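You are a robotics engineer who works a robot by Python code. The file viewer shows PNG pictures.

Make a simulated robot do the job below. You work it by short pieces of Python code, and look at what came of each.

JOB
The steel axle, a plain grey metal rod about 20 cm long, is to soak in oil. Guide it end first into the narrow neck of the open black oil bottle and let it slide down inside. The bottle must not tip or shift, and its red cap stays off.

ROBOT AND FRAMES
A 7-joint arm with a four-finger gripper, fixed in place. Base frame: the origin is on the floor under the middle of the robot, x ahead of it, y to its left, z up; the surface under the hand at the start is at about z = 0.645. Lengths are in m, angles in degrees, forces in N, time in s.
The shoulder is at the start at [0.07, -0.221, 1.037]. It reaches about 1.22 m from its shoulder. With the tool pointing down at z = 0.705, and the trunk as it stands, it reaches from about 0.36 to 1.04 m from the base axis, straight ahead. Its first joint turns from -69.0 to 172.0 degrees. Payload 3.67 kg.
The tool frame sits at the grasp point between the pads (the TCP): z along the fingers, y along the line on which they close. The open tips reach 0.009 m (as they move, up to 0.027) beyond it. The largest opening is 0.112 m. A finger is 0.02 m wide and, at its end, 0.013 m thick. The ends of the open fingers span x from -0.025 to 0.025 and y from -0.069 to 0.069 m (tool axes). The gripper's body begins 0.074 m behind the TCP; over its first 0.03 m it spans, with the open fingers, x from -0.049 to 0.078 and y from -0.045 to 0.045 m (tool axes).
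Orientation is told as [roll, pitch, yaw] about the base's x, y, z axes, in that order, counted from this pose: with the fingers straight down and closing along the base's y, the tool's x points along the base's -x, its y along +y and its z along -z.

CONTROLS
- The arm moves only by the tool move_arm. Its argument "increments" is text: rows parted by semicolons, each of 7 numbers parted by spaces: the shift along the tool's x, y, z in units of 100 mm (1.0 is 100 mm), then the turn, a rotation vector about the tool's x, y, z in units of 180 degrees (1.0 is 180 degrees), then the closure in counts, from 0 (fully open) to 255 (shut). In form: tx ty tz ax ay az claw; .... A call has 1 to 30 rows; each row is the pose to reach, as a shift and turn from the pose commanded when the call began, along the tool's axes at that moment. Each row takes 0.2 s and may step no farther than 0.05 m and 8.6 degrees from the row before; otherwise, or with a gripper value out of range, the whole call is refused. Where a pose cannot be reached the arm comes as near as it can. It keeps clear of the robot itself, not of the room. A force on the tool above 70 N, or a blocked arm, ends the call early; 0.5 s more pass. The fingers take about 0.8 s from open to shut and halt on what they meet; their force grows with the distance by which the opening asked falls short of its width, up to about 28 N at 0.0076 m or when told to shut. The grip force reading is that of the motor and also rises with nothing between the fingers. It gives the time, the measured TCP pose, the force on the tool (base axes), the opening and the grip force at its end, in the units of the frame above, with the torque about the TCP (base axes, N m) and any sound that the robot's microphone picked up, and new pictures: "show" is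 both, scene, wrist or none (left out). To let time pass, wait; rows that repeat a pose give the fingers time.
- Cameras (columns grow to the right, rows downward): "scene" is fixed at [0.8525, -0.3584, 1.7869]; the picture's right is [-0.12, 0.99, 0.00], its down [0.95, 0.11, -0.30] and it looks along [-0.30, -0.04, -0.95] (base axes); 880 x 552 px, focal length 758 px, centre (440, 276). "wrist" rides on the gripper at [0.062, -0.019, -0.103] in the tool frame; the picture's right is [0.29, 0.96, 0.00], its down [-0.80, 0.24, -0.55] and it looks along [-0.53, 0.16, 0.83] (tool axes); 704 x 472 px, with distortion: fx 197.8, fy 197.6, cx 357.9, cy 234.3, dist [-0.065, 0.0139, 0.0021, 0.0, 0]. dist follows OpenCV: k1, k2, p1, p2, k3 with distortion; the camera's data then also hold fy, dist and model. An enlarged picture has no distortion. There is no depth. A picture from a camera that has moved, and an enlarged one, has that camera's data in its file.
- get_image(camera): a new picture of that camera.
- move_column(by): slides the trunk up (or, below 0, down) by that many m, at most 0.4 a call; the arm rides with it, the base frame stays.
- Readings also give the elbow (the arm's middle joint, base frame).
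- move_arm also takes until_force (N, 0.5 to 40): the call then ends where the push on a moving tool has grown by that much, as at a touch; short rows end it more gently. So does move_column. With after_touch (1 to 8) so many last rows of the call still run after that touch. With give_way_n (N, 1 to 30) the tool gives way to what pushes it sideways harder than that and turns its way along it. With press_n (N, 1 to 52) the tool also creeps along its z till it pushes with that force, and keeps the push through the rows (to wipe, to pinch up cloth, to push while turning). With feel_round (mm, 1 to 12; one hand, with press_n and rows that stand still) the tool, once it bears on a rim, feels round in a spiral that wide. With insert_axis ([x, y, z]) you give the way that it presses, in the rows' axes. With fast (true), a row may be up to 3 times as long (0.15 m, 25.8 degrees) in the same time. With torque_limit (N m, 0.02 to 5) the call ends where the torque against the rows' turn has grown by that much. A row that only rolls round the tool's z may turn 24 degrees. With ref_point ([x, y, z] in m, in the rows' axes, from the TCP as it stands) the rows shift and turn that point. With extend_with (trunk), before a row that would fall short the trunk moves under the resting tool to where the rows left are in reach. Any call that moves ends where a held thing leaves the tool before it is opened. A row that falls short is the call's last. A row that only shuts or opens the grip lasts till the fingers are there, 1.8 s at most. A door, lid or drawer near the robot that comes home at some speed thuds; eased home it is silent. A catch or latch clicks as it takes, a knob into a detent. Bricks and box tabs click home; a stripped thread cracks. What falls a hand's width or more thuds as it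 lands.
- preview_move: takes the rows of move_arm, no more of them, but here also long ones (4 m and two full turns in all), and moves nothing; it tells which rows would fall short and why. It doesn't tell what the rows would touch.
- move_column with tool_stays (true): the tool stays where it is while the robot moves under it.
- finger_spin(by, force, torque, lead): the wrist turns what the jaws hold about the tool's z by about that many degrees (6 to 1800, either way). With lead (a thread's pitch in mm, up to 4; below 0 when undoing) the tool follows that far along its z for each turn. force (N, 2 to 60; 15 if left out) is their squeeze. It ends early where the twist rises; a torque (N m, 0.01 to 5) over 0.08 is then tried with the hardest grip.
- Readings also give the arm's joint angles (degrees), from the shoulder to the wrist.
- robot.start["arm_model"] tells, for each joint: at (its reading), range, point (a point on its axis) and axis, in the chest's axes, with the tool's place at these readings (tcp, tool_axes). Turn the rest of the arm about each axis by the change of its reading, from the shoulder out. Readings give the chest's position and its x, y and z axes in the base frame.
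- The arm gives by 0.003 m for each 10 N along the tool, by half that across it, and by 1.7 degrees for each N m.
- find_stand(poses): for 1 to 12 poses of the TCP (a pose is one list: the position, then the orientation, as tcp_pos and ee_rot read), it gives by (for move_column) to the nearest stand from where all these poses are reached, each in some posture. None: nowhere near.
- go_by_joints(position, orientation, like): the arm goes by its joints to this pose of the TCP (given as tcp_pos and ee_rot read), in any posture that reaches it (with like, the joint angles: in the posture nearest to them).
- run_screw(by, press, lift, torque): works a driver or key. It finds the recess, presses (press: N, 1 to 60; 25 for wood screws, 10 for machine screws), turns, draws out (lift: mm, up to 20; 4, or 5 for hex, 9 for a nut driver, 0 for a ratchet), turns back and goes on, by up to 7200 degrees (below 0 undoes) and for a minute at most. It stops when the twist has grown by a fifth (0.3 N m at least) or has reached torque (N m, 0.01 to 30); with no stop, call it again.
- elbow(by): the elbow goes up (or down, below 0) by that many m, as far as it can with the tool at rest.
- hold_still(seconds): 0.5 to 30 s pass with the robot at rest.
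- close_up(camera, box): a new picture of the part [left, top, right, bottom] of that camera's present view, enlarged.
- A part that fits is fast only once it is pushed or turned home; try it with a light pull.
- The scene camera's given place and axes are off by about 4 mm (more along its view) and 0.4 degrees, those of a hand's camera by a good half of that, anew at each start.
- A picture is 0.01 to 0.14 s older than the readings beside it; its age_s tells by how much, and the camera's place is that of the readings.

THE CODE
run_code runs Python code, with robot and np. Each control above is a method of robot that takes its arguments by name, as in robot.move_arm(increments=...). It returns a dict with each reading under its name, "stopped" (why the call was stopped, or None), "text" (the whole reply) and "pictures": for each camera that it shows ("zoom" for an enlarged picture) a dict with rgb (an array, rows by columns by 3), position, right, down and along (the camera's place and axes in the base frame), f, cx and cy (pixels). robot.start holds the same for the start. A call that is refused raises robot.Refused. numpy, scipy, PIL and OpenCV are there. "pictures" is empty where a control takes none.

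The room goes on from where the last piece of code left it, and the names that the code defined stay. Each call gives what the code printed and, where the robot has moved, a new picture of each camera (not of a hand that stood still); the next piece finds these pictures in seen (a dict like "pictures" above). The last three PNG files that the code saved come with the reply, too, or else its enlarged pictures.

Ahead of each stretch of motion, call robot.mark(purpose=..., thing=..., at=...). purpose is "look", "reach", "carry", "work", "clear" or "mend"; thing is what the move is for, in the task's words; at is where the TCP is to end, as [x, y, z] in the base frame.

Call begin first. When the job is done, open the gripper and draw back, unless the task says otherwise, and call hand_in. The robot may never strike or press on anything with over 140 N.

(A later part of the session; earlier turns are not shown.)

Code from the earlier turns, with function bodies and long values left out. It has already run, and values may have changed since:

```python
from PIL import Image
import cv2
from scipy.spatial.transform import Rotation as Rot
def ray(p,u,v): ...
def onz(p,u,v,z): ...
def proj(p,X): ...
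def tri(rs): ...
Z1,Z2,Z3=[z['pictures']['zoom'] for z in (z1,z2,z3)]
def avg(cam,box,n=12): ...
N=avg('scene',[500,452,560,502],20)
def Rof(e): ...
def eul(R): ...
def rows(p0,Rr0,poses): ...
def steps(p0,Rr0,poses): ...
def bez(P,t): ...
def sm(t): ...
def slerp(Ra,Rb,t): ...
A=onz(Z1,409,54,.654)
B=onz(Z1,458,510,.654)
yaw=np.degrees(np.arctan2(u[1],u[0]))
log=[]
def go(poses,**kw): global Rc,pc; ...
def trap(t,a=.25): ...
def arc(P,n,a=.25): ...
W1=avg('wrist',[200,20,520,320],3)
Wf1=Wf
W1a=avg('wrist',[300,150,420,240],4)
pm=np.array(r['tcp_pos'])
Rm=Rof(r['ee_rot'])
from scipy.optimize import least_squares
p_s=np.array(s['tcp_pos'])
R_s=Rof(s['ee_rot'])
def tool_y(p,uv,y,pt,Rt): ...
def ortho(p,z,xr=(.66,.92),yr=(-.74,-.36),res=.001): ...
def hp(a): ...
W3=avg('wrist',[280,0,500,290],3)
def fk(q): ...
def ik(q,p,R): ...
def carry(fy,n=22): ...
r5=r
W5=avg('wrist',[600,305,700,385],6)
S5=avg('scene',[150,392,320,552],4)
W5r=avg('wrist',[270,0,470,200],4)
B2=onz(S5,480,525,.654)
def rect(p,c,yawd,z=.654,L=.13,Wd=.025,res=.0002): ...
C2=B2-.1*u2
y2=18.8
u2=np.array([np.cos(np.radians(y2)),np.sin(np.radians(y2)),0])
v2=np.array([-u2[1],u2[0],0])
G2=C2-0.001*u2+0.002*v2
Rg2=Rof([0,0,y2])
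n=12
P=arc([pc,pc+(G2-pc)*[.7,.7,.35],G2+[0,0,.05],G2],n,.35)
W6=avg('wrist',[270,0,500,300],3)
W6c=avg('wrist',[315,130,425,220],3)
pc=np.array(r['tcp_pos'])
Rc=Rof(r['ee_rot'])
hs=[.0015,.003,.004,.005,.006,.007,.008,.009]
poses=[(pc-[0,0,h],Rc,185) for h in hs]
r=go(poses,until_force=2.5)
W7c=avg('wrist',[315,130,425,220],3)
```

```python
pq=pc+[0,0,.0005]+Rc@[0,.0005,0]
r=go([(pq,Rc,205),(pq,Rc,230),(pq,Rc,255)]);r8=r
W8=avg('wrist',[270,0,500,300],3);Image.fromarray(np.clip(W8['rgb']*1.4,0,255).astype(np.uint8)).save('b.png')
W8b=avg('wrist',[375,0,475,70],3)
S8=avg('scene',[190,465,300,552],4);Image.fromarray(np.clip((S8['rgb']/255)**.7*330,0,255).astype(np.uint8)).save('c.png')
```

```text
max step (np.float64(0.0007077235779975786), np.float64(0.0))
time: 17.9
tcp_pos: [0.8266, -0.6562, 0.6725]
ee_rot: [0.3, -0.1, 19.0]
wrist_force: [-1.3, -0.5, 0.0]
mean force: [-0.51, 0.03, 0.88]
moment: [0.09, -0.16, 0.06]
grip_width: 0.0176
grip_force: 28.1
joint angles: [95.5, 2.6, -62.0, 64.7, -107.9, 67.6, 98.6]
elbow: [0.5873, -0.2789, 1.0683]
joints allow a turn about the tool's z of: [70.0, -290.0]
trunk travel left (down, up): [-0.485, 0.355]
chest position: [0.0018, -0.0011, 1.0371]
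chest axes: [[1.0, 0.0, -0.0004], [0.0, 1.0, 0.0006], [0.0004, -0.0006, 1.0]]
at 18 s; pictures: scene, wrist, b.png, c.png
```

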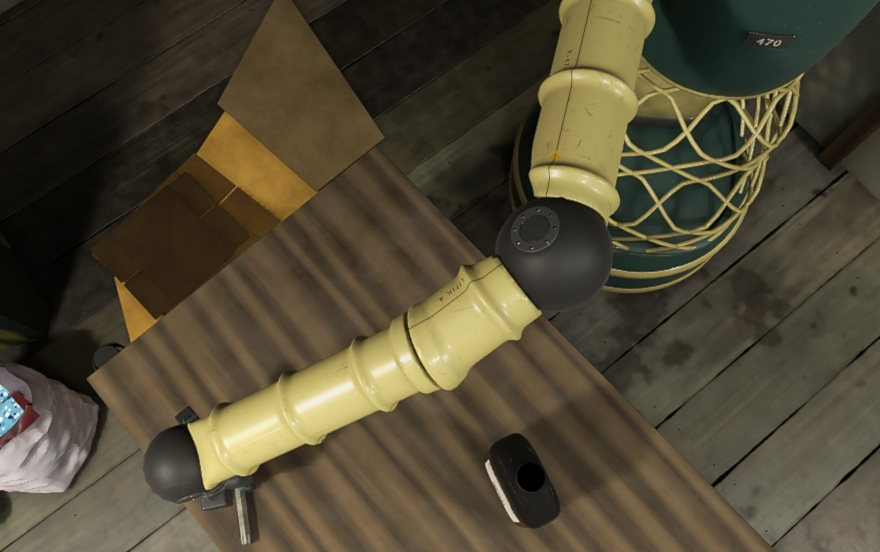

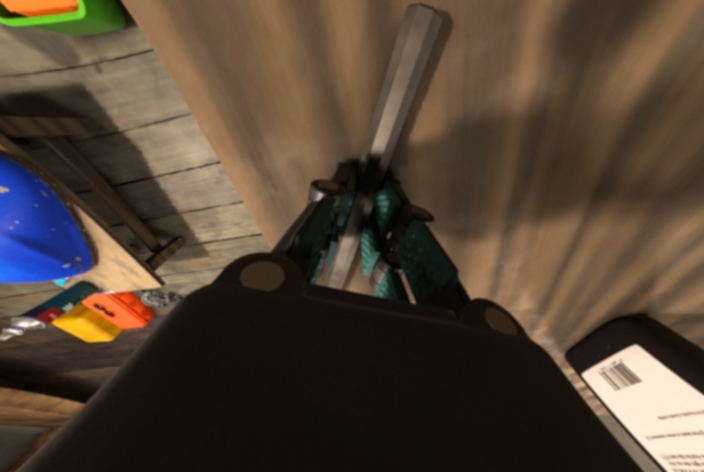

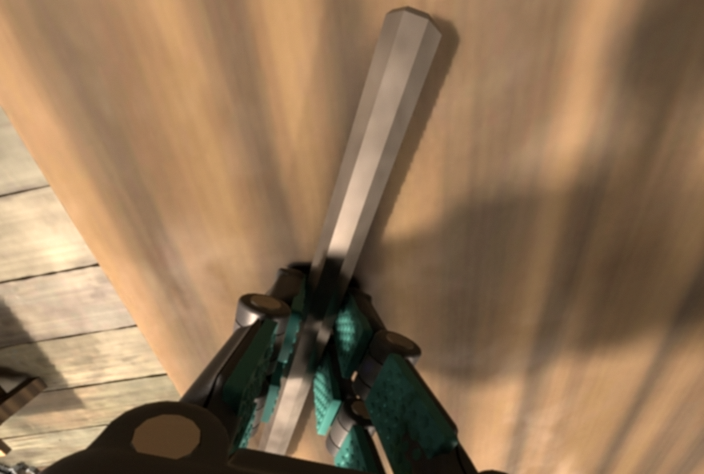

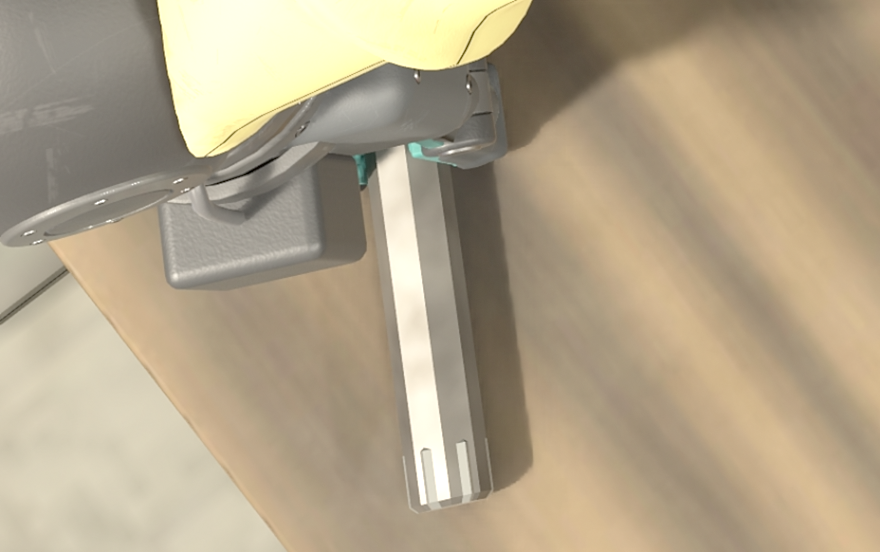

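```python
pc=np.array(r['tcp_pos']);Rc=Rof([0.1,-0.1,18.9])
tipT=np.array([.103,0,.0185]);neck=np.array([.793,-.2553,.850])
def carry(fy,n=22):
    Rf=Rof([0,-90,fy]);end=neck+[0,0,.02]-Rf@tipT
    C=[pc,pc+[0,0.01,.15],end+[-.01,-.24,0.03],end]
    P=arc(C,n,1e-3)
    return [(P[i],slerp(Rc,Rf,np.clip(((i+1)/n-.03)/.94,0,1)),255) for i in range(n)]
def wcam(p,R):
    cam=dict(Wf1);cam['position']=p+R@[.062,-.019,-.103]
    for k in('right','down','along'):cam[k]=R@Rm.T@Wf1[k]
    return cam
import warnings;warnings.filterwarnings('ignore')
q=r['joint angles']
for p,R,c in carry(-5,20):
    q=ik(q,p,R)
    print(p,np.round(eul(R)),np.round(q),'elb',fk(q)[2][3].round(2),'tip',(p+R@tipT).round(3),proj(wcam(p,R),neck).round())
for h in np.arange(.02,.11,.02):
    q=ik(q,p-[0,0,h],R);print(np.round(q))
for h in np.arange(.02,.11,.02):
    q=ik(q,p-[h,0,.1-h],R);print(np.round(q))
```

```text
[ 0.8259 -0.6528  0.7002] [-0. -2. 19.] [  98.    2.  -62.   68. -107.   67.   97.] elb [ 0.59 -0.27  1.09] tip [ 0.729 -0.685  0.678] [2049. 1484.]
[ 0.8241 -0.6465  0.7277] [-1. -7. 18.] [ 101.    0.  -61.   73. -104.   65.   94.] elb [ 0.58 -0.26  1.12] tip [ 0.729 -0.677  0.697] [1091.  753.]
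[ 0.8214 -0.6376  0.7543] [ -2. -11.  17.] [ 105.   -1.  -60.   78. -100.   63.   90.] elb [ 0.58 -0.24  1.15] tip [ 0.728 -0.666  0.716] [818. 540.]
[ 0.8181 -0.6263  0.78  ] [ -3. -16.  16.] [109.  -2. -59.  82. -97.  61.  87.] elb [ 0.57 -0.23  1.19] tip [ 0.728 -0.653  0.734] [713. 452.]
[ 0.8143 -0.613   0.8046] [ -4. -21.  15.] [112.  -4. -58.  87. -92.  60.  83.] elb [ 0.56 -0.22  1.21] tip [ 0.728 -0.638  0.751] [663. 402.]
[ 0.8101 -0.5978  0.828 ] [ -4. -26.  14.] [115.  -5. -57.  92. -88.  59.  79.] elb [ 0.55 -0.21  1.24] tip [ 0.728 -0.62   0.767] [634. 367.]
[ 0.8057 -0.5807  0.8501] [ -5. -30.  14.] [118.  -6. -55.  96. -83.  58.  76.] elb [ 0.54 -0.19  1.27] tip [ 0.729 -0.601  0.782] [616. 338.]
[ 0.8013 -0.562   0.8707] [ -6. -35.  13.] [121.  -8. -54. 101. -78.  57.  72.] elb [ 0.52 -0.18  1.29] tip [ 0.73  -0.58   0.796] [604. 312.]
[ 0.7969 -0.5417  0.8898] [ -6. -40.  12.] [124. -10. -53. 105. -72.  57.  68.] elb [ 0.51 -0.16  1.31] tip [ 0.732 -0.558  0.81 ] [596. 288.]
[ 0.7927 -0.5199  0.9073] [ -7. -45.  12.] [126. -12. -52. 109. -66.  58.  64.] elb [ 0.5  -0.14  1.32] tip [ 0.734 -0.534  0.822] [590. 265.]
[ 0.7887 -0.4968  0.923 ] [ -8. -50.  11.] [128. -14. -50. 113. -59.  59.  61.] elb [ 0.49 -0.12  1.33] tip [ 0.737 -0.509  0.833] [587. 242.]
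[ 0.785  -0.4724  0.9368] [ -8. -54.  11.] [129. -16. -49. 116. -52.  60.  58.] elb [ 0.48 -0.1   1.34] tip [ 0.741 -0.483  0.842] [584. 218.]
[ 0.7817 -0.447   0.9487] [ -9. -59.  10.] [131. -19. -47. 119. -45.  62.  55.] elb [ 0.47 -0.08  1.34] tip [ 0.746 -0.456  0.851] [582. 194.]
[ 0.7789 -0.4207  0.9584] [ -9. -64.  10.] [131. -22. -45. 122. -38.  64.  53.] elb [ 0.46 -0.05  1.34] tip [ 0.751 -0.428  0.858] [580. 167.]
[ 0.7766 -0.3936  0.9661] [-10. -69.   9.] [132. -24. -43. 125. -30.  66.  51.] elb [ 0.45 -0.03  1.34] tip [ 0.757 -0.4    0.863] [577. 138.]
[ 0.7749 -0.3659  0.9716] [-10. -74.   9.] [132. -27. -41. 127. -22.  68.  50.] elb [ 0.44 -0.    1.33] tip [ 0.764 -0.371  0.868] [571. 106.]
[ 0.7739 -0.3379  0.975 ] [-11. -78.   8.] [132. -31. -39. 129. -14.  70.  49.] elb [0.43 0.02 1.32] tip [ 0.772 -0.342  0.87 ] [560.  70.]
[ 0.7735 -0.3097  0.9763] [-11. -83.   8.] [131. -34. -36. 130.  -6.  71.  48.] elb [0.42 0.05 1.31] tip [ 0.78  -0.313  0.872] [540.  29.]
[ 0.7737 -0.2815  0.9756] [-12. -88.   7.] [131. -37. -33. 130.   3.  73.  47.] elb [0.41 0.08 1.29] tip [ 0.789 -0.283  0.872] [507. -16.]
[ 0.7746 -0.2537  0.973 ] [ -5. -90.   0.] [131. -40. -31. 130.   8.  72.  47.] elb [0.4  0.1  1.28] tip [ 0.793 -0.255  0.87 ] [449. -47.]
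[129. -40. -30. 130.  10.  73.  46.]
[127. -39. -30. 129.  12.  75.  45.]
[124. -39. -30. 129.  13.  76.  44.]
[122. -38. -30. 128.  15.  77.  44.]
[120. -38. -30. 127.  16.  79.  43.]
[122. -39. -29. 131.  15.  79.  44.]
[125. -40. -29. 134.  14.  80.  45.]
[128. -41. -29. 137.  13.  80.  47.]
[131. -42. -29. 140.  11.  81.  48.]
[134. -44. -29. 143.   9.  81.  49.]
at 18 s; pictures: none, as the robot has not moved
```

```python
robot.mark(purpose='carry',thing='steel axle',at=[.7746,-.2537,.965])
full=carry(-5,2000);k=1700;n=26
poses=[full[max(0,int(round(trap((i+1)/n,.22)*k))-1)] for i in range(n)]
r=go(poses);r9=r
if r['stopped'] is None:
    Wf9=robot.get_image(camera='wrist')['pictures']['wrist'];uv=proj(Wf9,neck);print(uv)
    W9=avg('wrist',[int(uv[0]-55),int(uv[1]-45),int(uv[0]+55),int(uv[1]+45)],6)
    Image.fromarray(np.clip((W9['rgb']/255)**.5*400,0,255).astype(np.uint8)).save('b.png')
    S9=avg('scene',[410,410,580,530],6)
    Image.fromarray(np.clip((S9['rgb']/255)**.7*330,0,255).astype(np.uint8)).save('c.png')
    W9b=avg('wrist',[375,0,475,70],3)
    Image.fromarray(np.clip((np.hstack([W8b['rgb'],W9b['rgb']])/255)**.7*330,0,255).astype(np.uint8)).save('d.png')
```

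```text
max step (np.float64(0.02371813491223277), np.float64(4.127695161969949))
time: 23.6
tcp_pos: [0.774, -0.3394, 0.9742]
ee_rot: [-10.7, -78.5, 8.1]
wrist_force: [0.0, 0.7, -4.7]
moment: [0.02, 0.08, 0.01]
grip_width: 0.0176
grip_force: 28.2
joint angles: [144.5, -9.0, -19.7, 129.0, -13.1, 63.4, 20.4]
elbow: [0.3951, -0.1528, 1.4358]
joints allow a turn about the tool's z of: [260.0, -10.0]
trunk travel left (down, up): [-0.485, 0.355]
chest position: [0.002, -0.0008, 1.0377]
chest axes: [[1.0, 0.0, -0.0006], [0.0, 1.0, 0.0003], [0.0006, -0.0003, 1.0]]
[558.9719  72.5894]
at 24 s; pictures: scene, wrist, b.png, c.png, d.png
```

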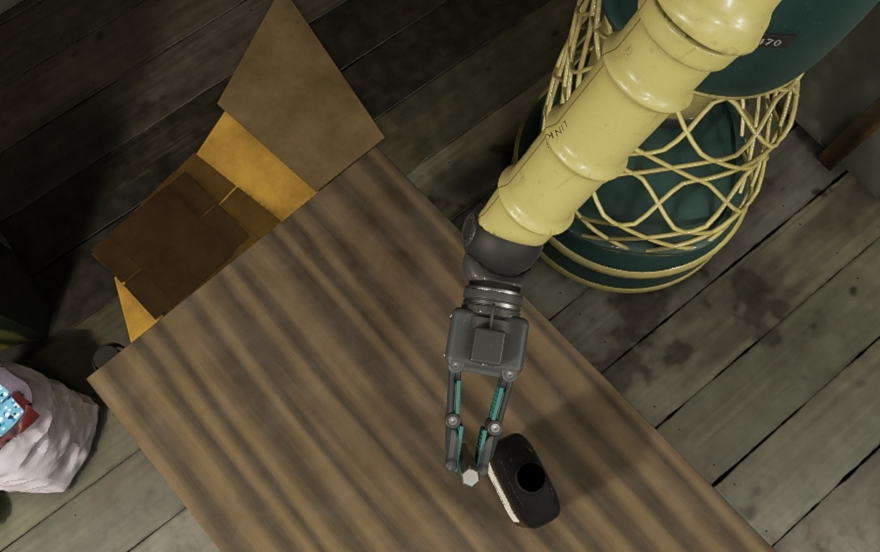

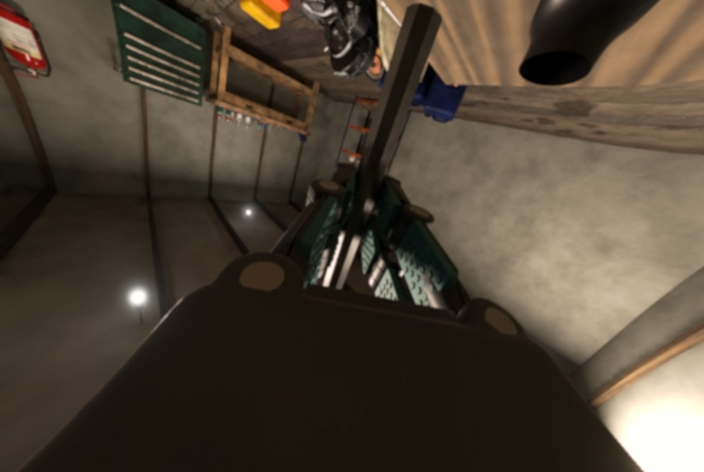

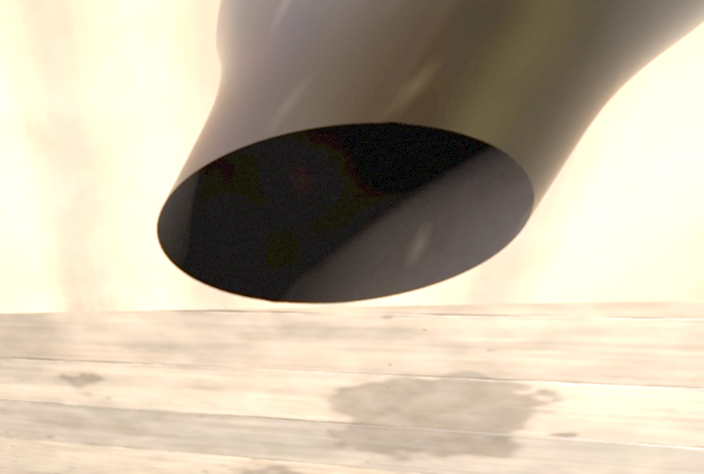

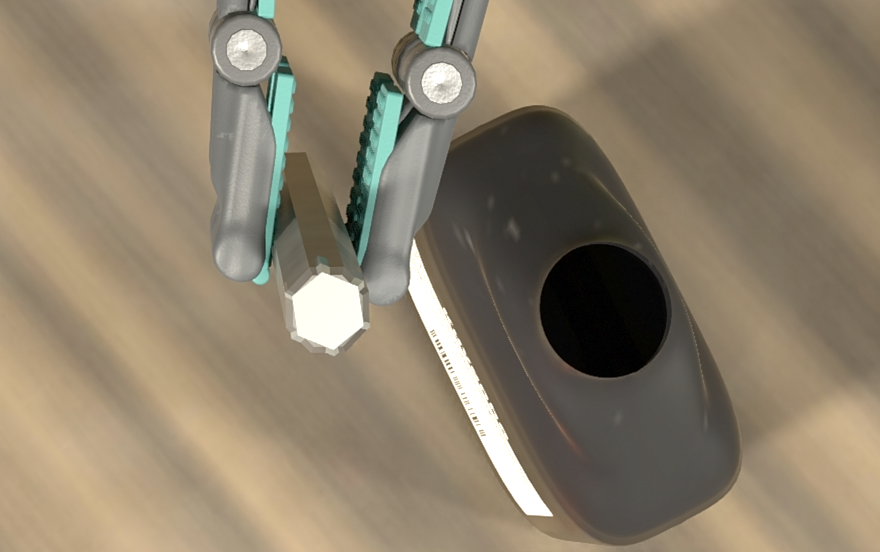

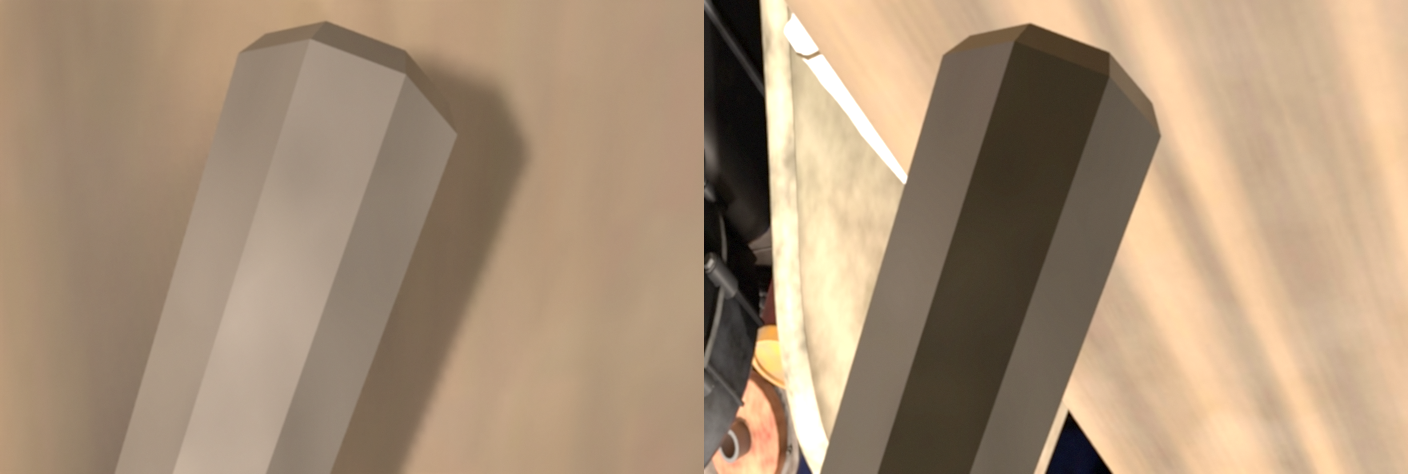

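```python
def pose(r): return np.array(r['tcp_pos']),Rof(r['ee_rot'])
p9,R9=pose(r9);p5,R5=pose(r5);p8,R8=pose(r8)
top=p9+R9@[-.097,0,.0185];print('top',top,onz(S9,328,311,top[2]))
def corr_w(p,Rt,e):
    q={k:v for k,v in p.items()};q['position']=p['position']+Rt@e[:3];D=Rot.from_rotvec(Rt@e[3:]).as_matrix()
    for k in('right','down','along'):q[k]=D@p[k]
    return q
def corr_s(p,e): return corr_w(p,np.eye(3),e)
th=np.linspace(0,2*np.pi,720,endpoint=False)
def circres(cam,c,rad,pts):
    uv=proj(cam,c+rad*np.c_[np.cos(th),np.sin(th),0*th]);out=[]
    for q in pts:
        i=np.argmin(((uv-q)**2).sum(1));t=uv[(i+1)%720]-uv[i-1];t/=np.linalg.norm(t);d=np.array(q)-uv[i];out.append(t[0]*d[1]-t[1]*d[0])
    return np.array(out)
rim9=[(157,228),(395,122),(535,202),(310,303),(488,145),(200,168),(200,282),(450,279),(280,134)]
rim5=[(227,345),(515,357),(430,366),(310,336),(300,359),(440,341)]
rimN=[(293,274),(610,281),(445,119),(456,444)]
fing=[(Z3,p_s,R_s,(597,107),(.025,.056,.009)),(Z3,p_s,R_s,(553,178),(.005,.056,.009)),(Z3,p_s,R_s,(530,213),(-.005,.056,.009)),(Z3,p_s,R_s,(493,271),(-.025,.056,.009)),(Z3,p_s,R_s,(61,88),(-.005,-.056,.009)),(Z3,p_s,R_s,(58,160),(-.025,-.056,.009)),
 (W1a,pm,Rm,(595,175),(.025,.02535,.025)),(W1a,pm,Rm,(507,367),(-.005,.02535,.025)),(W1a,pm,Rm,(203,53),(.025,-.02535,.025)),(W1a,pm,Rm,(156,268),(-.005,-.02535,.025))]
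extra=[]
def vert(x,k,end=None):
    a=x[22]+k*2*np.pi/7
    return x[16:19]+np.array([-.0015,x[23]*np.sin(a),-x[23]*np.cos(a)])
def res(x,show=False):
    ew,es,c,rad,tp,bp=x[:6],x[6:12],x[12:15],x[15],x[16:19],x[19:22]
    o={}
    o['pri']=np.r_[ew[:3]/.0025,ew[3:]/.004,es[:3]/[.004,.004,.007],es[3:]/.006]
    o['r9']=circres(corr_w(W9,R9,ew),c,rad,rim9)/3
    o['r5']=circres(corr_w(W5,R5,ew),c,rad,rim5)/5
    o['rN']=circres(corr_s(N,es),c,rad,rimN)/3
    o['fing']=np.concatenate([(proj(corr_w(P,R,ew),p+R@X)-uv)/P['f']*.13/.001 for P,p,R,uv,X in fing])
    o['top9']=(proj(corr_s(S9,es),p9+R9@bp)-[328,311])/2.5
    o['top8']=(proj(corr_s(S8,es),p8+R8@bp)-[451,506])/3
    o['tipw']=np.concatenate([(proj(corr_w(W9b,R9,ew),p9+R9@vert(x,k))-uv)/4 for k,uv in enumerate([(239,56),(311,40),(405,76),(457,136)])])
    o['tips']=(proj(corr_s(S9,es),p9+R9@vert(x,2))-[306,153])/3
    o['rod']=np.r_[(tp[0]-bp[0]-.2)/.002,(tp[1]+bp[1])/2/.0007,(tp[1]-bp[1])/.002,(tp[2]-.0185)/.0015,(bp[2]-.0185)/.0015,(x[23]-.009)/.0003]
    for i,f in enumerate(extra): o['e%d'%i]=f(x)
    if show:
        for k,v in o.items():print(k,v.round(1))
    return np.concatenate(list(o.values()))
x0=np.r_[np.zeros(12),neck,.017,tipT,-.097,0,.0185,-1.4,.009]
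f=least_squares(res,x0,x_scale=.001);x=f.x;res(x,True)
sd=np.sqrt(np.diag(np.linalg.inv(f.jac.T@f.jac)))
print('ew',x[:6],'es',x[6:12]);print('neck',x[12:16],sd[12:16]);print('tip',x[16:19],'top',x[19:22],x[22:],sd[16:22])
```

```text
top [ 0.8113 -0.3376  1.0656] [ 0.8151 -0.3344  1.0656]
pri [-1.6 -0.  -0.7 -0.5 -0.6 -0.2 -0.6 -0.9 -1.1  0.2  0.1  0.2]
r9 [ 0.1  0.3  0.4 -0.1 -0.7  0.2  0.2  0.2  0.3]
r5 [-0.1 -0.1 -0.1 -0.1 -0.2  0.2]
rN [-0.   0.1 -0.3 -0.4]
fing [-0.2 -1.  -0.9 -0.3 -0.3 -0.8 -0.3 -0.6 -0.  -0.3 -0.4  0.7  0.   0.2
  0.1  0.5  0.9  0.7  0.7  1.2]
top9 [-0.2 -0.3]
top8 [0.4 0. ]
tipw [-0.1  0.8 -0.9 -1.   1.3 -0.5 -0.4  0.8]
tips [0.2 0.2]
rod [-0.   0.2  0.1  0.1  0.7 -1.5]
ew [-0.004  -0.     -0.0016 -0.0019 -0.0024 -0.0007] es [-0.0024 -0.0037 -0.0079  0.0014  0.0008  0.0012]
neck [ 0.7927 -0.2595  0.8551  0.0169] [0.0008 0.0007 0.0006 0.0001]
tip [0.1029 0.0002 0.0187] top [-0.0971  0.0001  0.0196] [-1.5254  0.0086] [0.0006 0.0004 0.0009 0.0016 0.0007 0.0009]
at 24 s; pictures: none, as the robot has not moved
```

```python
neck=x[12:15].copy();tipT=x[16:19].copy()
pc,Rc=pose(r9)
Rf=Rof([0,-90,-5]);t0=pc+Rc@tipT;t1=neck+[0,0,.008];n=9
P=arc([t0,t0+(t1-t0)*[.5,.5,0]+[0,0,.005],t1+[0,0,.016],t1],n,.35)
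poses=[]
for i in range(n):
    R=slerp(Rc,Rf,sm((i+1)/n/.85));poses.append((P[i]-R@tipT,R,255))
print(np.array(P))
pv=robot.preview_move(increments=rows(pc,Rc,poses+[(poses[-1][0]-[0,0,.08],Rf,255)]))['text'];print(pv)
if 'every row' in pv:
    r=go(poses);r10=r
    W10=avg('wrist',[360,0,500,94],6)
    Image.fromarray(np.clip((W10['rgb']/255)**.5*400,0,255).astype(np.uint8)).save('b.png')
    S10=avg('scene',[480,440,610,540],6)
    Image.fromarray(np.clip((S10['rgb']/255)**.6*330,0,255).astype(np.uint8)).save('c.png')
    p10,R10=pose(r);print(p10+R10@tipT-neck,R10[:,0])
```

```text
[[ 0.7726 -0.3406  0.87  ]
 [ 0.7744 -0.3335  0.8709]
 [ 0.7773 -0.3215  0.8722]
 [ 0.7811 -0.3065  0.8735]
 [ 0.7848 -0.2914  0.8743]
 [ 0.7885 -0.2763  0.8737]
 [ 0.7914 -0.2647  0.8707]
 [ 0.7926 -0.2598  0.8655]
 [ 0.7927 -0.2595  0.8631]]
every row is in reach
max step (np.float64(0.014808653583382842), np.float64(2.2735739821211456))
time: 25.6
tcp_pos: [0.777, -0.2561, 0.9649]
ee_rot: [-12.8, -89.8, 7.9]
wrist_force: [0.3, -0.7, -3.7]
moment: [0.02, 0.07, -0.03]
grip_width: 0.0176
grip_force: 27.7
joint angles: [141.9, -8.2, -6.6, 130.1, 4.8, 76.6, 9.3]
elbow: [0.4126, -0.1512, 1.4218]
joints allow a turn about the tool's z of: [290.0, -10.0]
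trunk travel left (down, up): [-0.485, 0.355]
chest position: [0.002, -0.0009, 1.0373]
chest axes: [[1.0, 0.0, -0.0006], [0.0, 1.0, 0.0004], [0.0006, -0.0004, 1.0]]
[0.0026 0.0019 0.0069] [-0.0035 -0.0005 -1.    ]
at 26 s; pictures: scene, wrist, b.png, c.png
```

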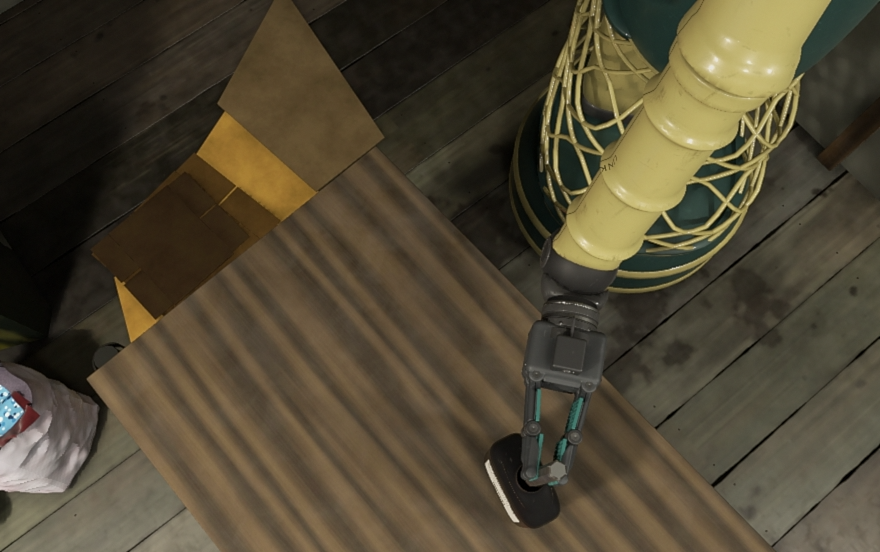

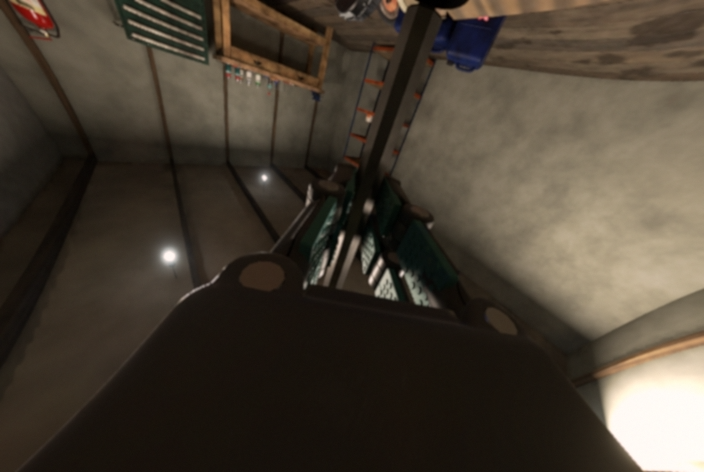

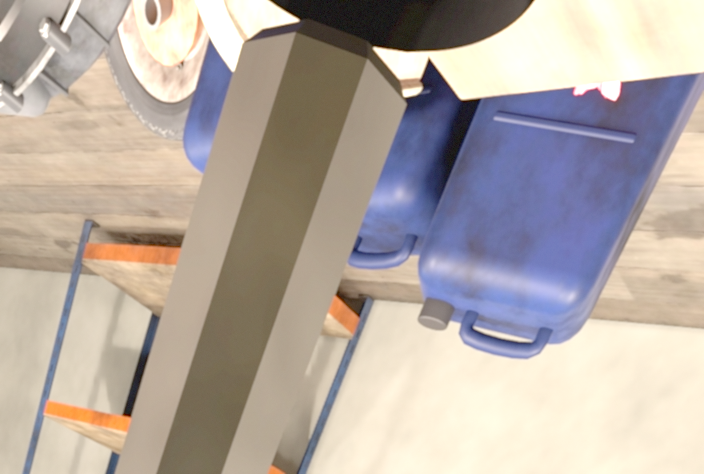

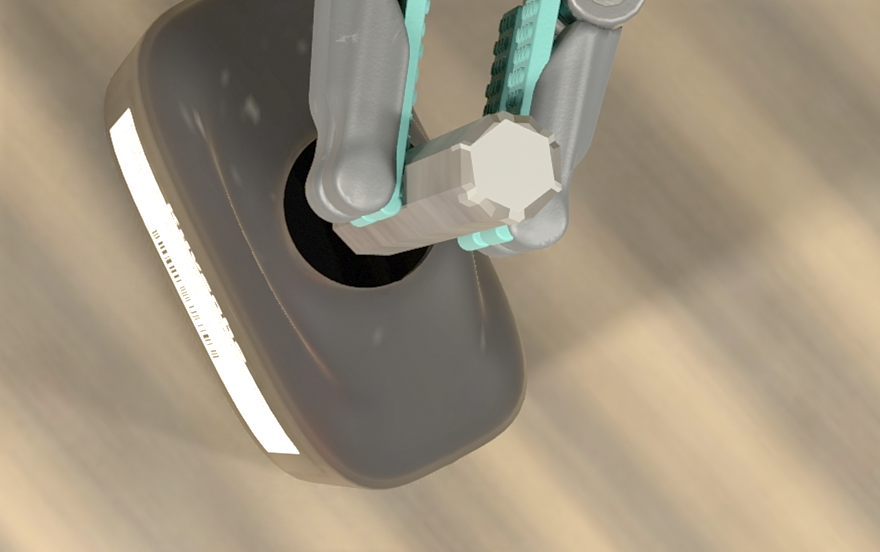

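```python
def overlay(P,cam,p,R,name,g=.6):
    im=np.clip((P['rgb']/255)**g*330,0,255).astype(np.uint8).copy()
    for q in proj(cam,neck+x[15]*np.c_[np.cos(th),np.sin(th),0*th][::12]): cv2.circle(im,tuple(int(round(v)) for v in q),1,(255,0,0),-1)
    for c in (x[16:19],x[19:22]):
        for q in proj(cam,p+(c+.0088*np.c_[0*th,np.cos(th),np.sin(th)][::20])@R.T): cv2.circle(im,tuple(int(round(v)) for v in np.clip(q,-9999,9999)),1,(0,255,0),-1)
    Image.fromarray(im).save(name)
overlay(S10,corr_s(S10,x[6:12]),p10,R10,'b.png');overlay(W10,corr_w(W10,R10,x[:6]),p10,R10,'c.png')
```

```text
at 26 s; pictures: b.png, c.png
```

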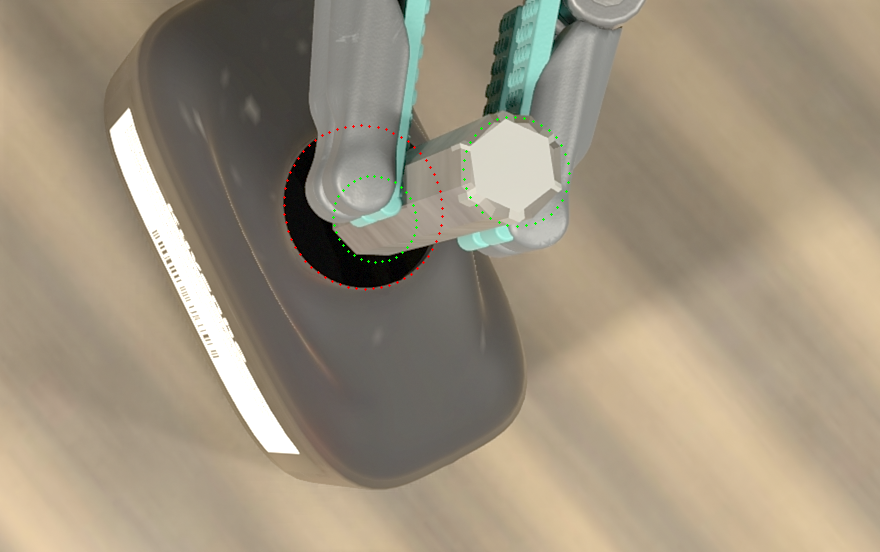

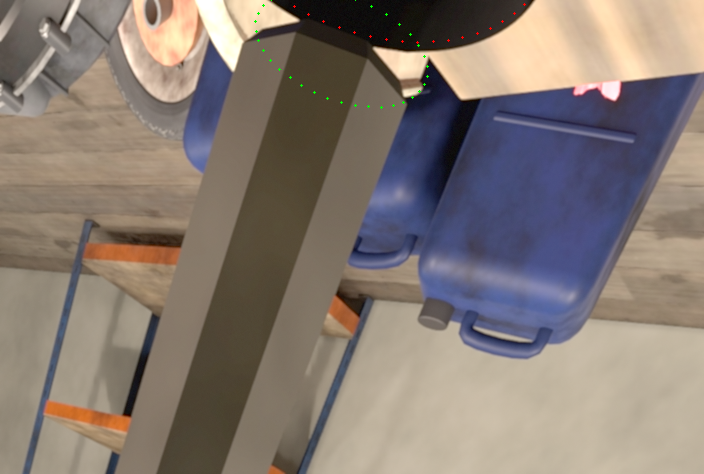

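```python
pc,Rc=p10.copy(),Rf.copy()
endp=np.array([pc[0]-.0019,pc[1]-.0014,.888])
robot.mark(purpose='work',thing='steel axle into the oil bottle',at=list(endp))
hs=[.002,.005,.010,.018,.028,.038,.048,.058,.066,.073,pc[2]-.888]
poses=[(np.r_[pc[:2]+(endp-pc)[:2]*min(1,(i+1)/2),pc[2]-h],Rc,255) for i,h in enumerate(hs)]
r=go(poses,until_force=3);r11=r
p11,R11=pose(r);print(p11+R11@tipT-neck,R11[:,0])
W11=avg('wrist',[290,60,500,230],4);S11=avg('scene',[480,440,610,540],4)
overlay(S11,corr_s(S11,x[6:12]),p11,R11,'b.png');overlay(W11,corr_w(W11,R11,x[:6]),p11,R11,'c.png',.5)
```

```text
max step (np.float64(0.010000000000000009), np.float64(0.0))
time: 29.6
tcp_pos: [0.7728, -0.2586, 0.8926]
ee_rot: [-9.6, -89.7, 4.6]
wrist_force: [1.0, -0.3, -2.5]
moment: [0.03, 0.01, 0.01]
grip_width: 0.0176
grip_force: 28.4
joint angles: [132.9, -7.3, -6.5, 128.2, 5.8, 83.8, 9.1]
elbow: [0.4761, -0.1599, 1.3626]
joints allow a turn about the tool's z of: [290.0, -20.0]
trunk travel left (down, up): [-0.485, 0.355]
chest position: [0.0017, -0.0007, 1.0372]
chest axes: [[1.0, 0.0, -0.0003], [0.0, 1.0, 0.0003], [0.0003, -0.0003, 1.0]]
stopped in row 11: the force on the tool changed by as much as was asked; the commanded pose now lies on the row's line, as far along as the tool got
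[-0.0018 -0.0006 -0.0654] [-0.0052 -0.0004 -1.    ]
at 30 s; pictures: scene, wrist, b.png, c.png
```

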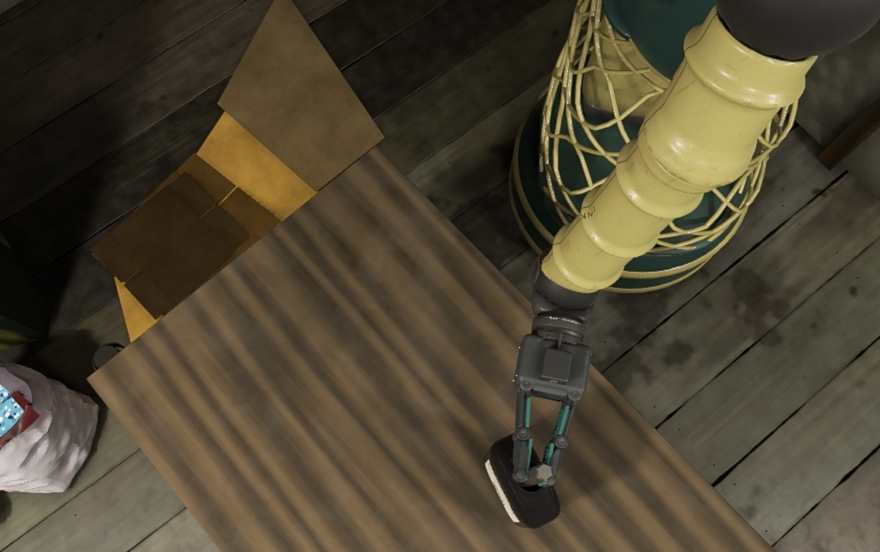

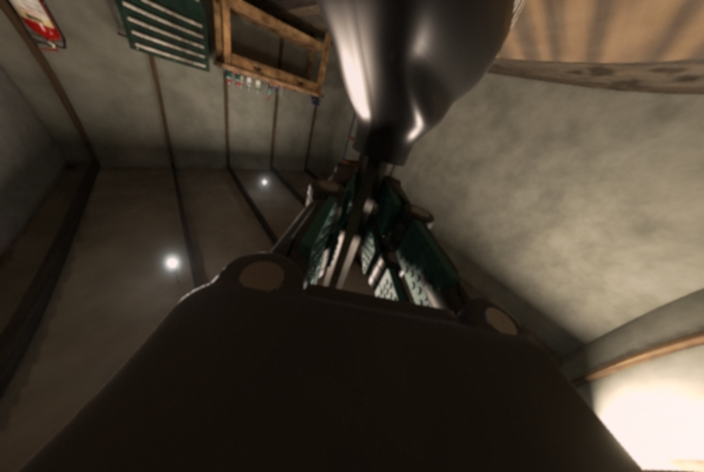

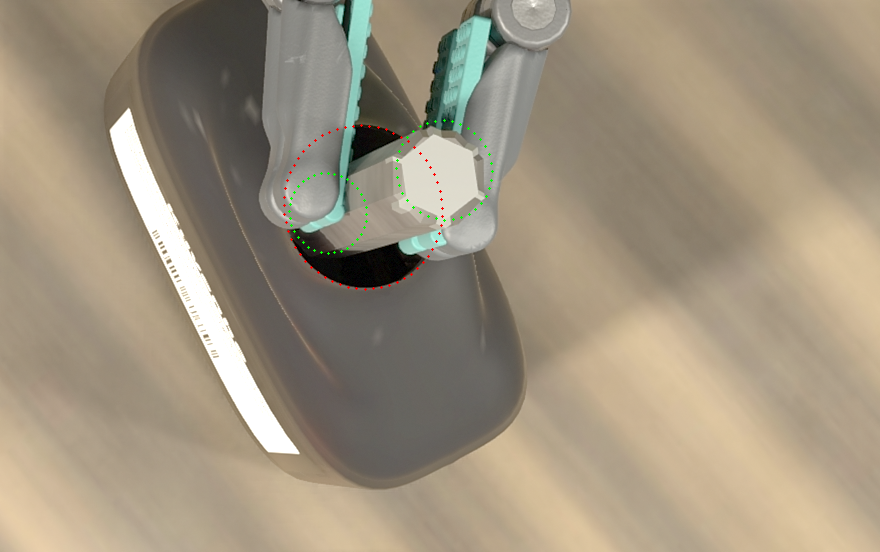

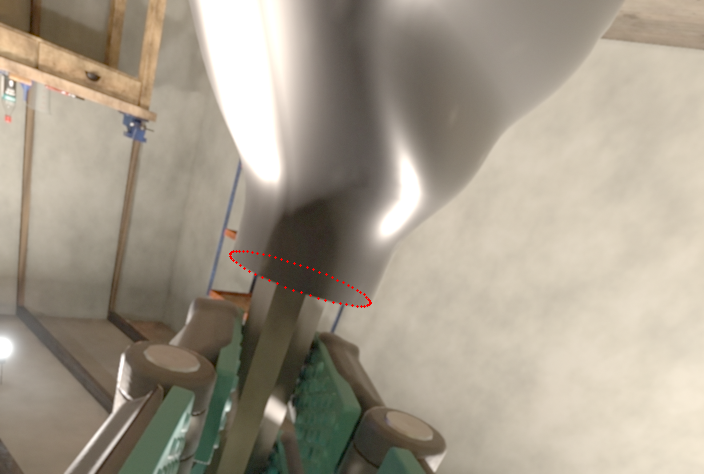

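```python
r=robot.hold_still(seconds=0.6);print(r['text']);r12=r
p12,R12=pose(r);print(p12+R12@tipT-neck,R12[:,0])
W12=avg('wrist',[320,120,440,210],4);S12=avg('scene',[480,440,610,540],4)
overlay(S12,corr_s(S12,x[6:12]),p12,R12,'b.png');overlay(W12,corr_w(W12,R12,x[:6]),p12,R12,'c.png',.45)
```

```text
time: 30.2
tcp_pos: [0.7728, -0.2586, 0.8926]
ee_rot: [-8.2, -89.8, 3.1]
wrist_force: [0.6, 0.0, -2.6]
mean force: [-0.06, -0.09, -2.21]
moment: [-0.01, 0.06, 0.0]
grip_width: 0.0176
grip_force: 27.7
joint angles: [132.9, -7.3, -6.5, 128.2, 5.8, 83.8, 9.1]
elbow: [0.4761, -0.1599, 1.3626]
trunk travel left (down, up): [-0.485, 0.355]
chest position: [0.0018, -0.0008, 1.0373]
chest axes: [[1.0, 0.0, -0.0004], [0.0, 1.0, 0.0003], [0.0004, -0.0003, 1.0]]
[-0.0016 -0.0006 -0.0654] [-0.0035 -0.0002 -1.    ]
at 30 s; pictures: scene, wrist, b.png, c.png
```

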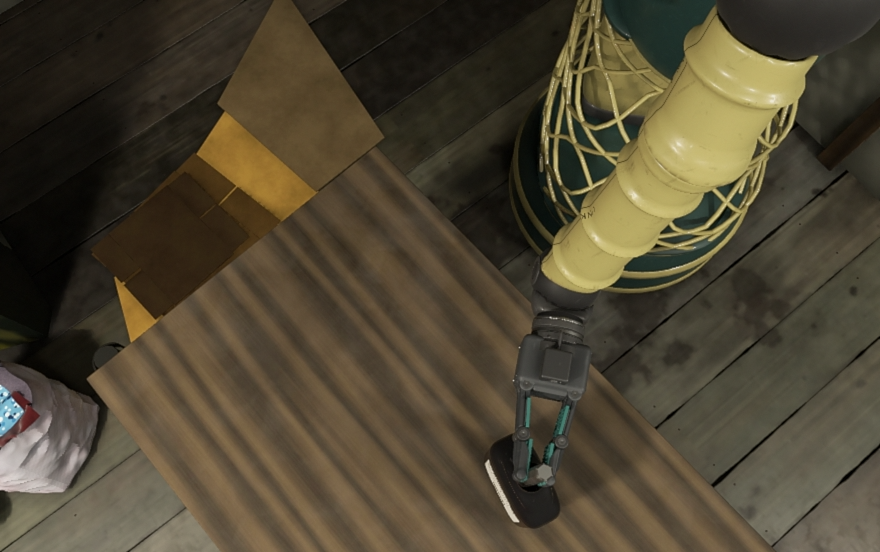

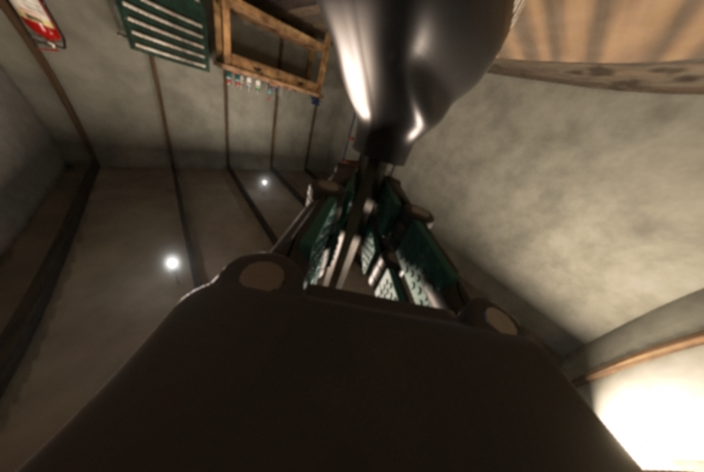

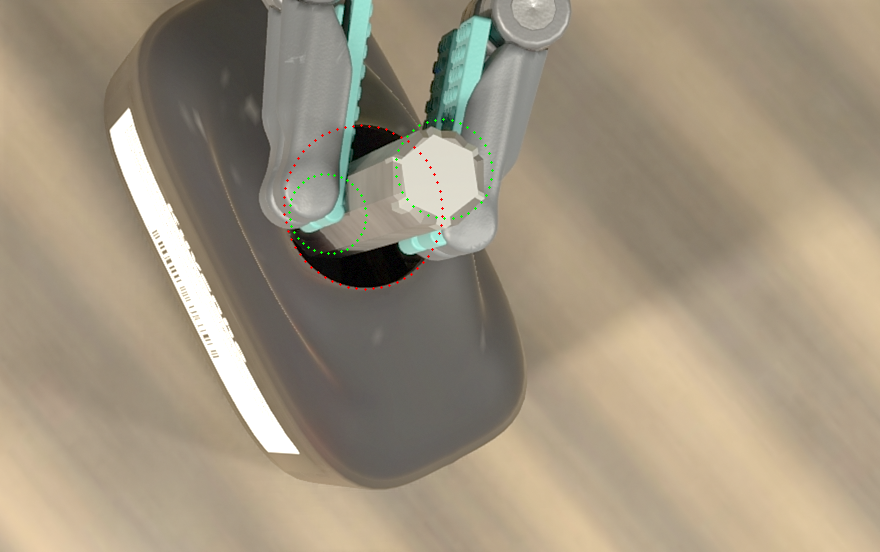

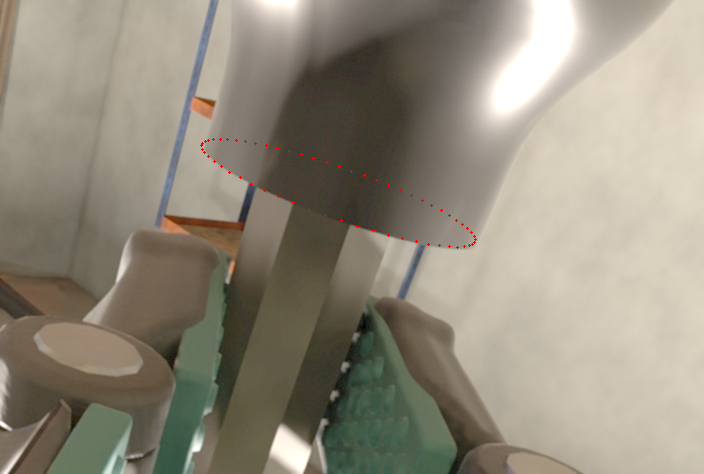

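```python
def shift(a,b,box):
    l,t,r_,b_=box;A_=a[t:b_,l:r_].mean(2).astype(np.float32);B_=b.mean(2).astype(np.float32)
    M=np.array([[1,0,l],[0,1,t]],np.float32)
    cc,M=cv2.findTransformECC(A_,B_,M,cv2.MOTION_TRANSLATION,(3,200,1e-6),None,3);return (M[:,2]-[l,t]).round(2),round(cc,3)
print('top',shift(S11['rgb'],S12['rgb'],(398,135,485,218)),'finger',shift(S11['rgb'],S12['rgb'],(255,150,345,235)),'bottle',shift(S10['rgb'],S12['rgb'],(200,330,540,500)),shift(S10['rgb'],S12['rgb'],(90,20,240,300)))
S13=avg('scene',[500,452,560,502],12)
Image.fromarray(np.clip((S13['rgb']/255)**.45*400,0,255).astype(np.uint8)).save('b.png')
W13=avg('wrist',[270,0,500,300],4)
Wf12=robot.get_image(camera='wrist')['pictures']['wrist']
crop=lambda P:cv2.resize(np.clip((P['rgb'][250:474,200:430]/255)**.5*350,0,255).astype(np.uint8),None,fx=3,fy=3,interpolation=cv2.INTER_CUBIC)
Image.fromarray(np.hstack([crop(W8),crop(W13)])).save('c.png')
W13b=avg('wrist',[290,60,500,230],4)
crop=lambda P:cv2.resize(np.clip((P['rgb'][250:474,170:400]/255)**.5*400,0,255).astype(np.uint8),None,fx=3,fy=3,interpolation=cv2.INTER_CUBIC)
Image.fromarray(np.hstack([crop(W11),crop(W13b)])).save('d.png')
```

```text
top (array([-0.11,  0.36]), 0.999) finger (array([-0.11,  0.05]), 0.999) bottle (array([-0.02, -0.01]), 1.0) (array([-0.  , -0.01]), 1.0)
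at 30 s; pictures: b.png, c.png, d.png
```

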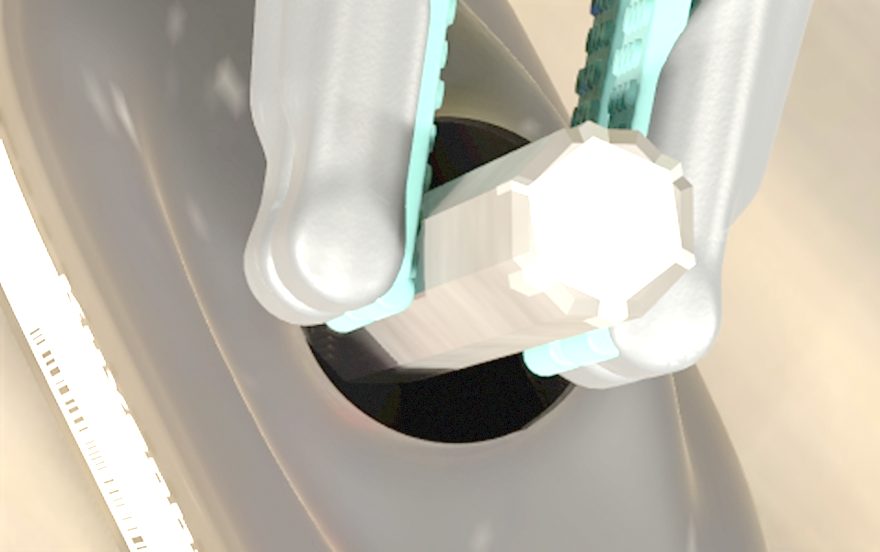

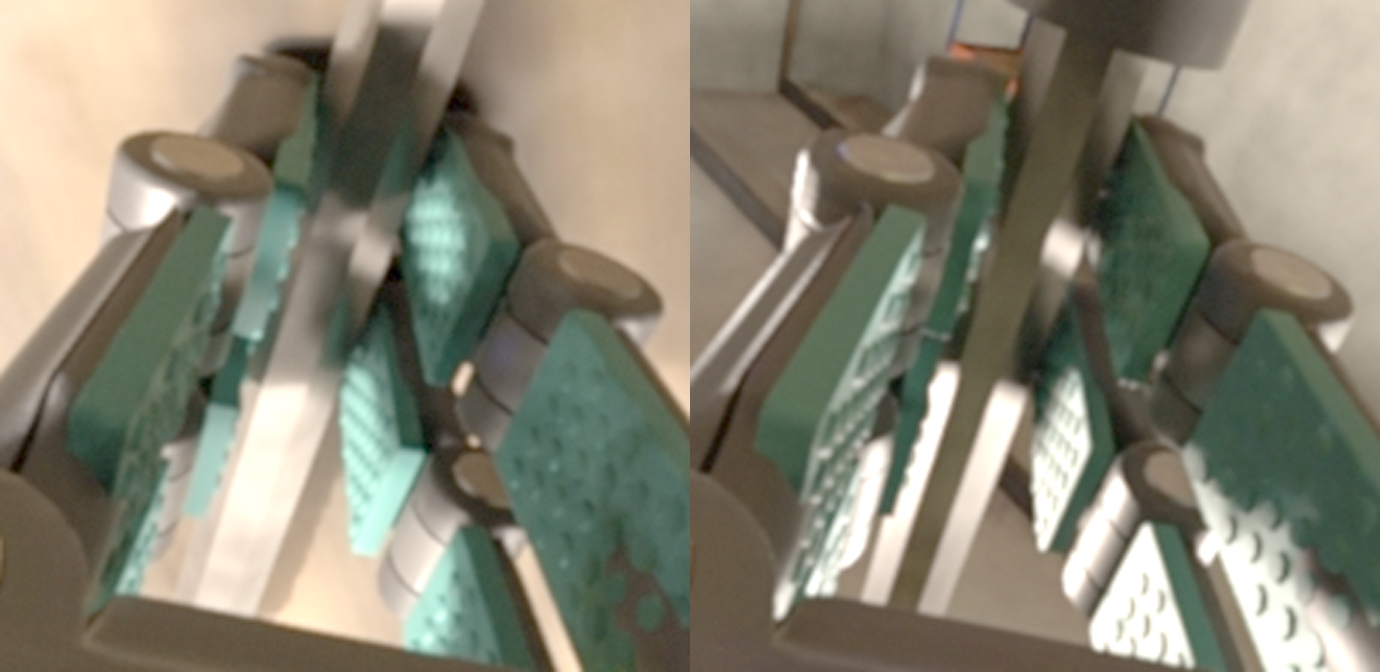

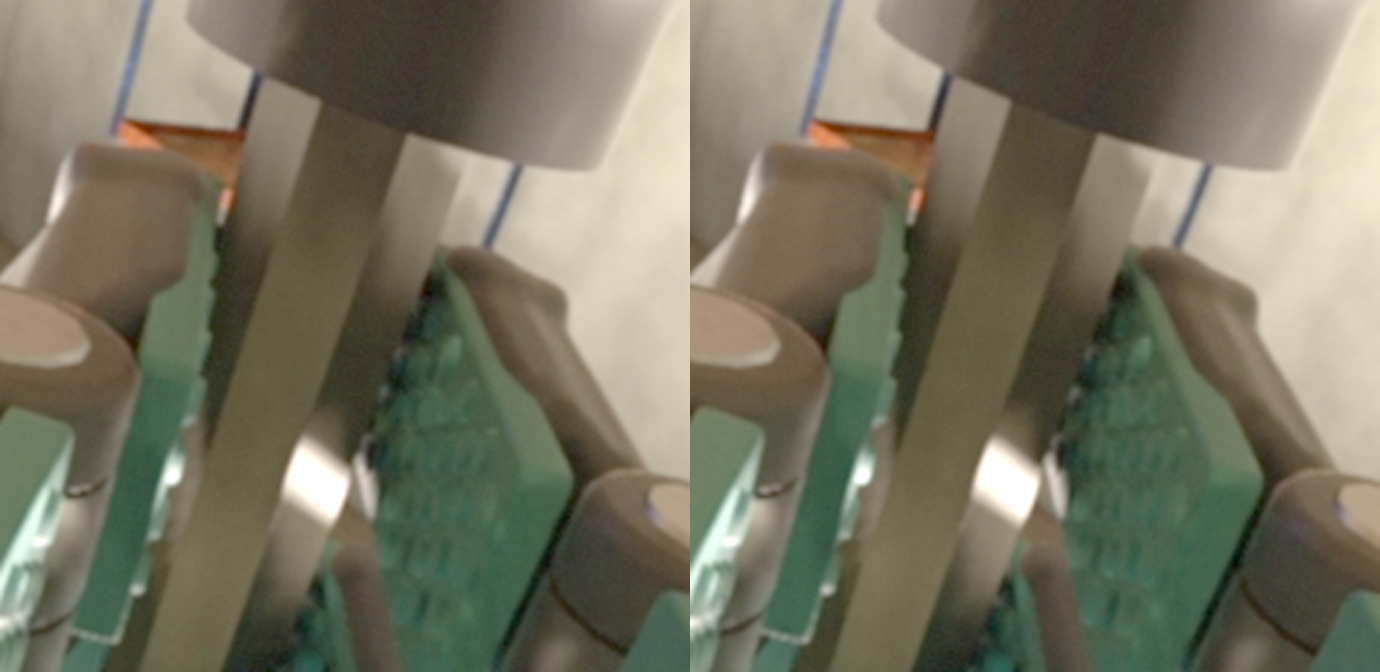

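```python
def track(a,b,c,guess,h=28):
    l,t=c[0]-h,c[1]-h;A_=a[t:t+2*h,l:l+2*h].mean(2).astype(np.float32);B_=b.mean(2).astype(np.float32)
    M=np.array([[.92,0,guess[0]-.92*h],[0,.92,guess[1]-.92*h]],np.float32)
    cc,M=cv2.findTransformECC(A_,B_,M,cv2.MOTION_AFFINE,(3,300,1e-6),None,3);return M@[h,h,1],cc
c10=corr_s(S10,x[6:12])
for nm,c,zt,h in [('top',(512,168),.097,55),('lfinger',(358,180),.022,40),('rfinger',(520,232),.022,28)]:
    X=onz(c10,*c,p10[2]+zt);Xt=R10.T@(X-p10);g=proj(c10,p12+R12@Xt)
    print(nm,Xt,g,track(S10['rgb'],S12['rgb'],c,g,h))
def orth2(P,cam,p,R,xt):
    a,b=np.meshgrid(np.arange(-.03,.03,.0001),np.arange(-.015,.04,.0001))
    X=p+np.stack([np.full_like(a,xt),a,b],-1)@R.T;uv=proj(cam,X).astype(np.float32)
    im=np.clip((cv2.remap(P['rgb'].astype(np.float32),uv[...,0],uv[...,1],cv2.INTER_LINEAR)/255)**.6*320,0,255).astype(np.uint8);im[::50,::3]=[255,0,0];return im
Image.fromarray(np.hstack([orth2(S10,c10,p10,R10,-.025),orth2(S12,c10,p12,R12,-.025)])).save('b.png')
Image.fromarray(np.hstack([orth2(S9,corr_s(S9,x[6:12]),p9,R9,-.097),orth2(S10,c10,p10,R10,-.097),orth2(S12,c10,p12,R12,-.097)])).save('c.png')
Image.fromarray(np.clip(cv2.GaussianBlur(S13['rgb'],(0,0),1.5)*18,0,255).astype(np.uint8)).save('d.png')
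```

```text
top [-0.0971 -0.0007  0.0192] [440.2113 166.0285] (array([439.4642, 178.9194]), 0.9607885625486926)
lfinger [-0.0221 -0.0176  0.0208] [305.3985 176.8899] (array([304.9892, 189.411 ]), 0.9873031989842085)
rfinger [-0.0221  0.0129  0.0239] [453.4815 225.0385] (array([450.7581, 236.9844]), 0.884745787782023)
at 30 s; pictures: b.png, c.png, d.png
```

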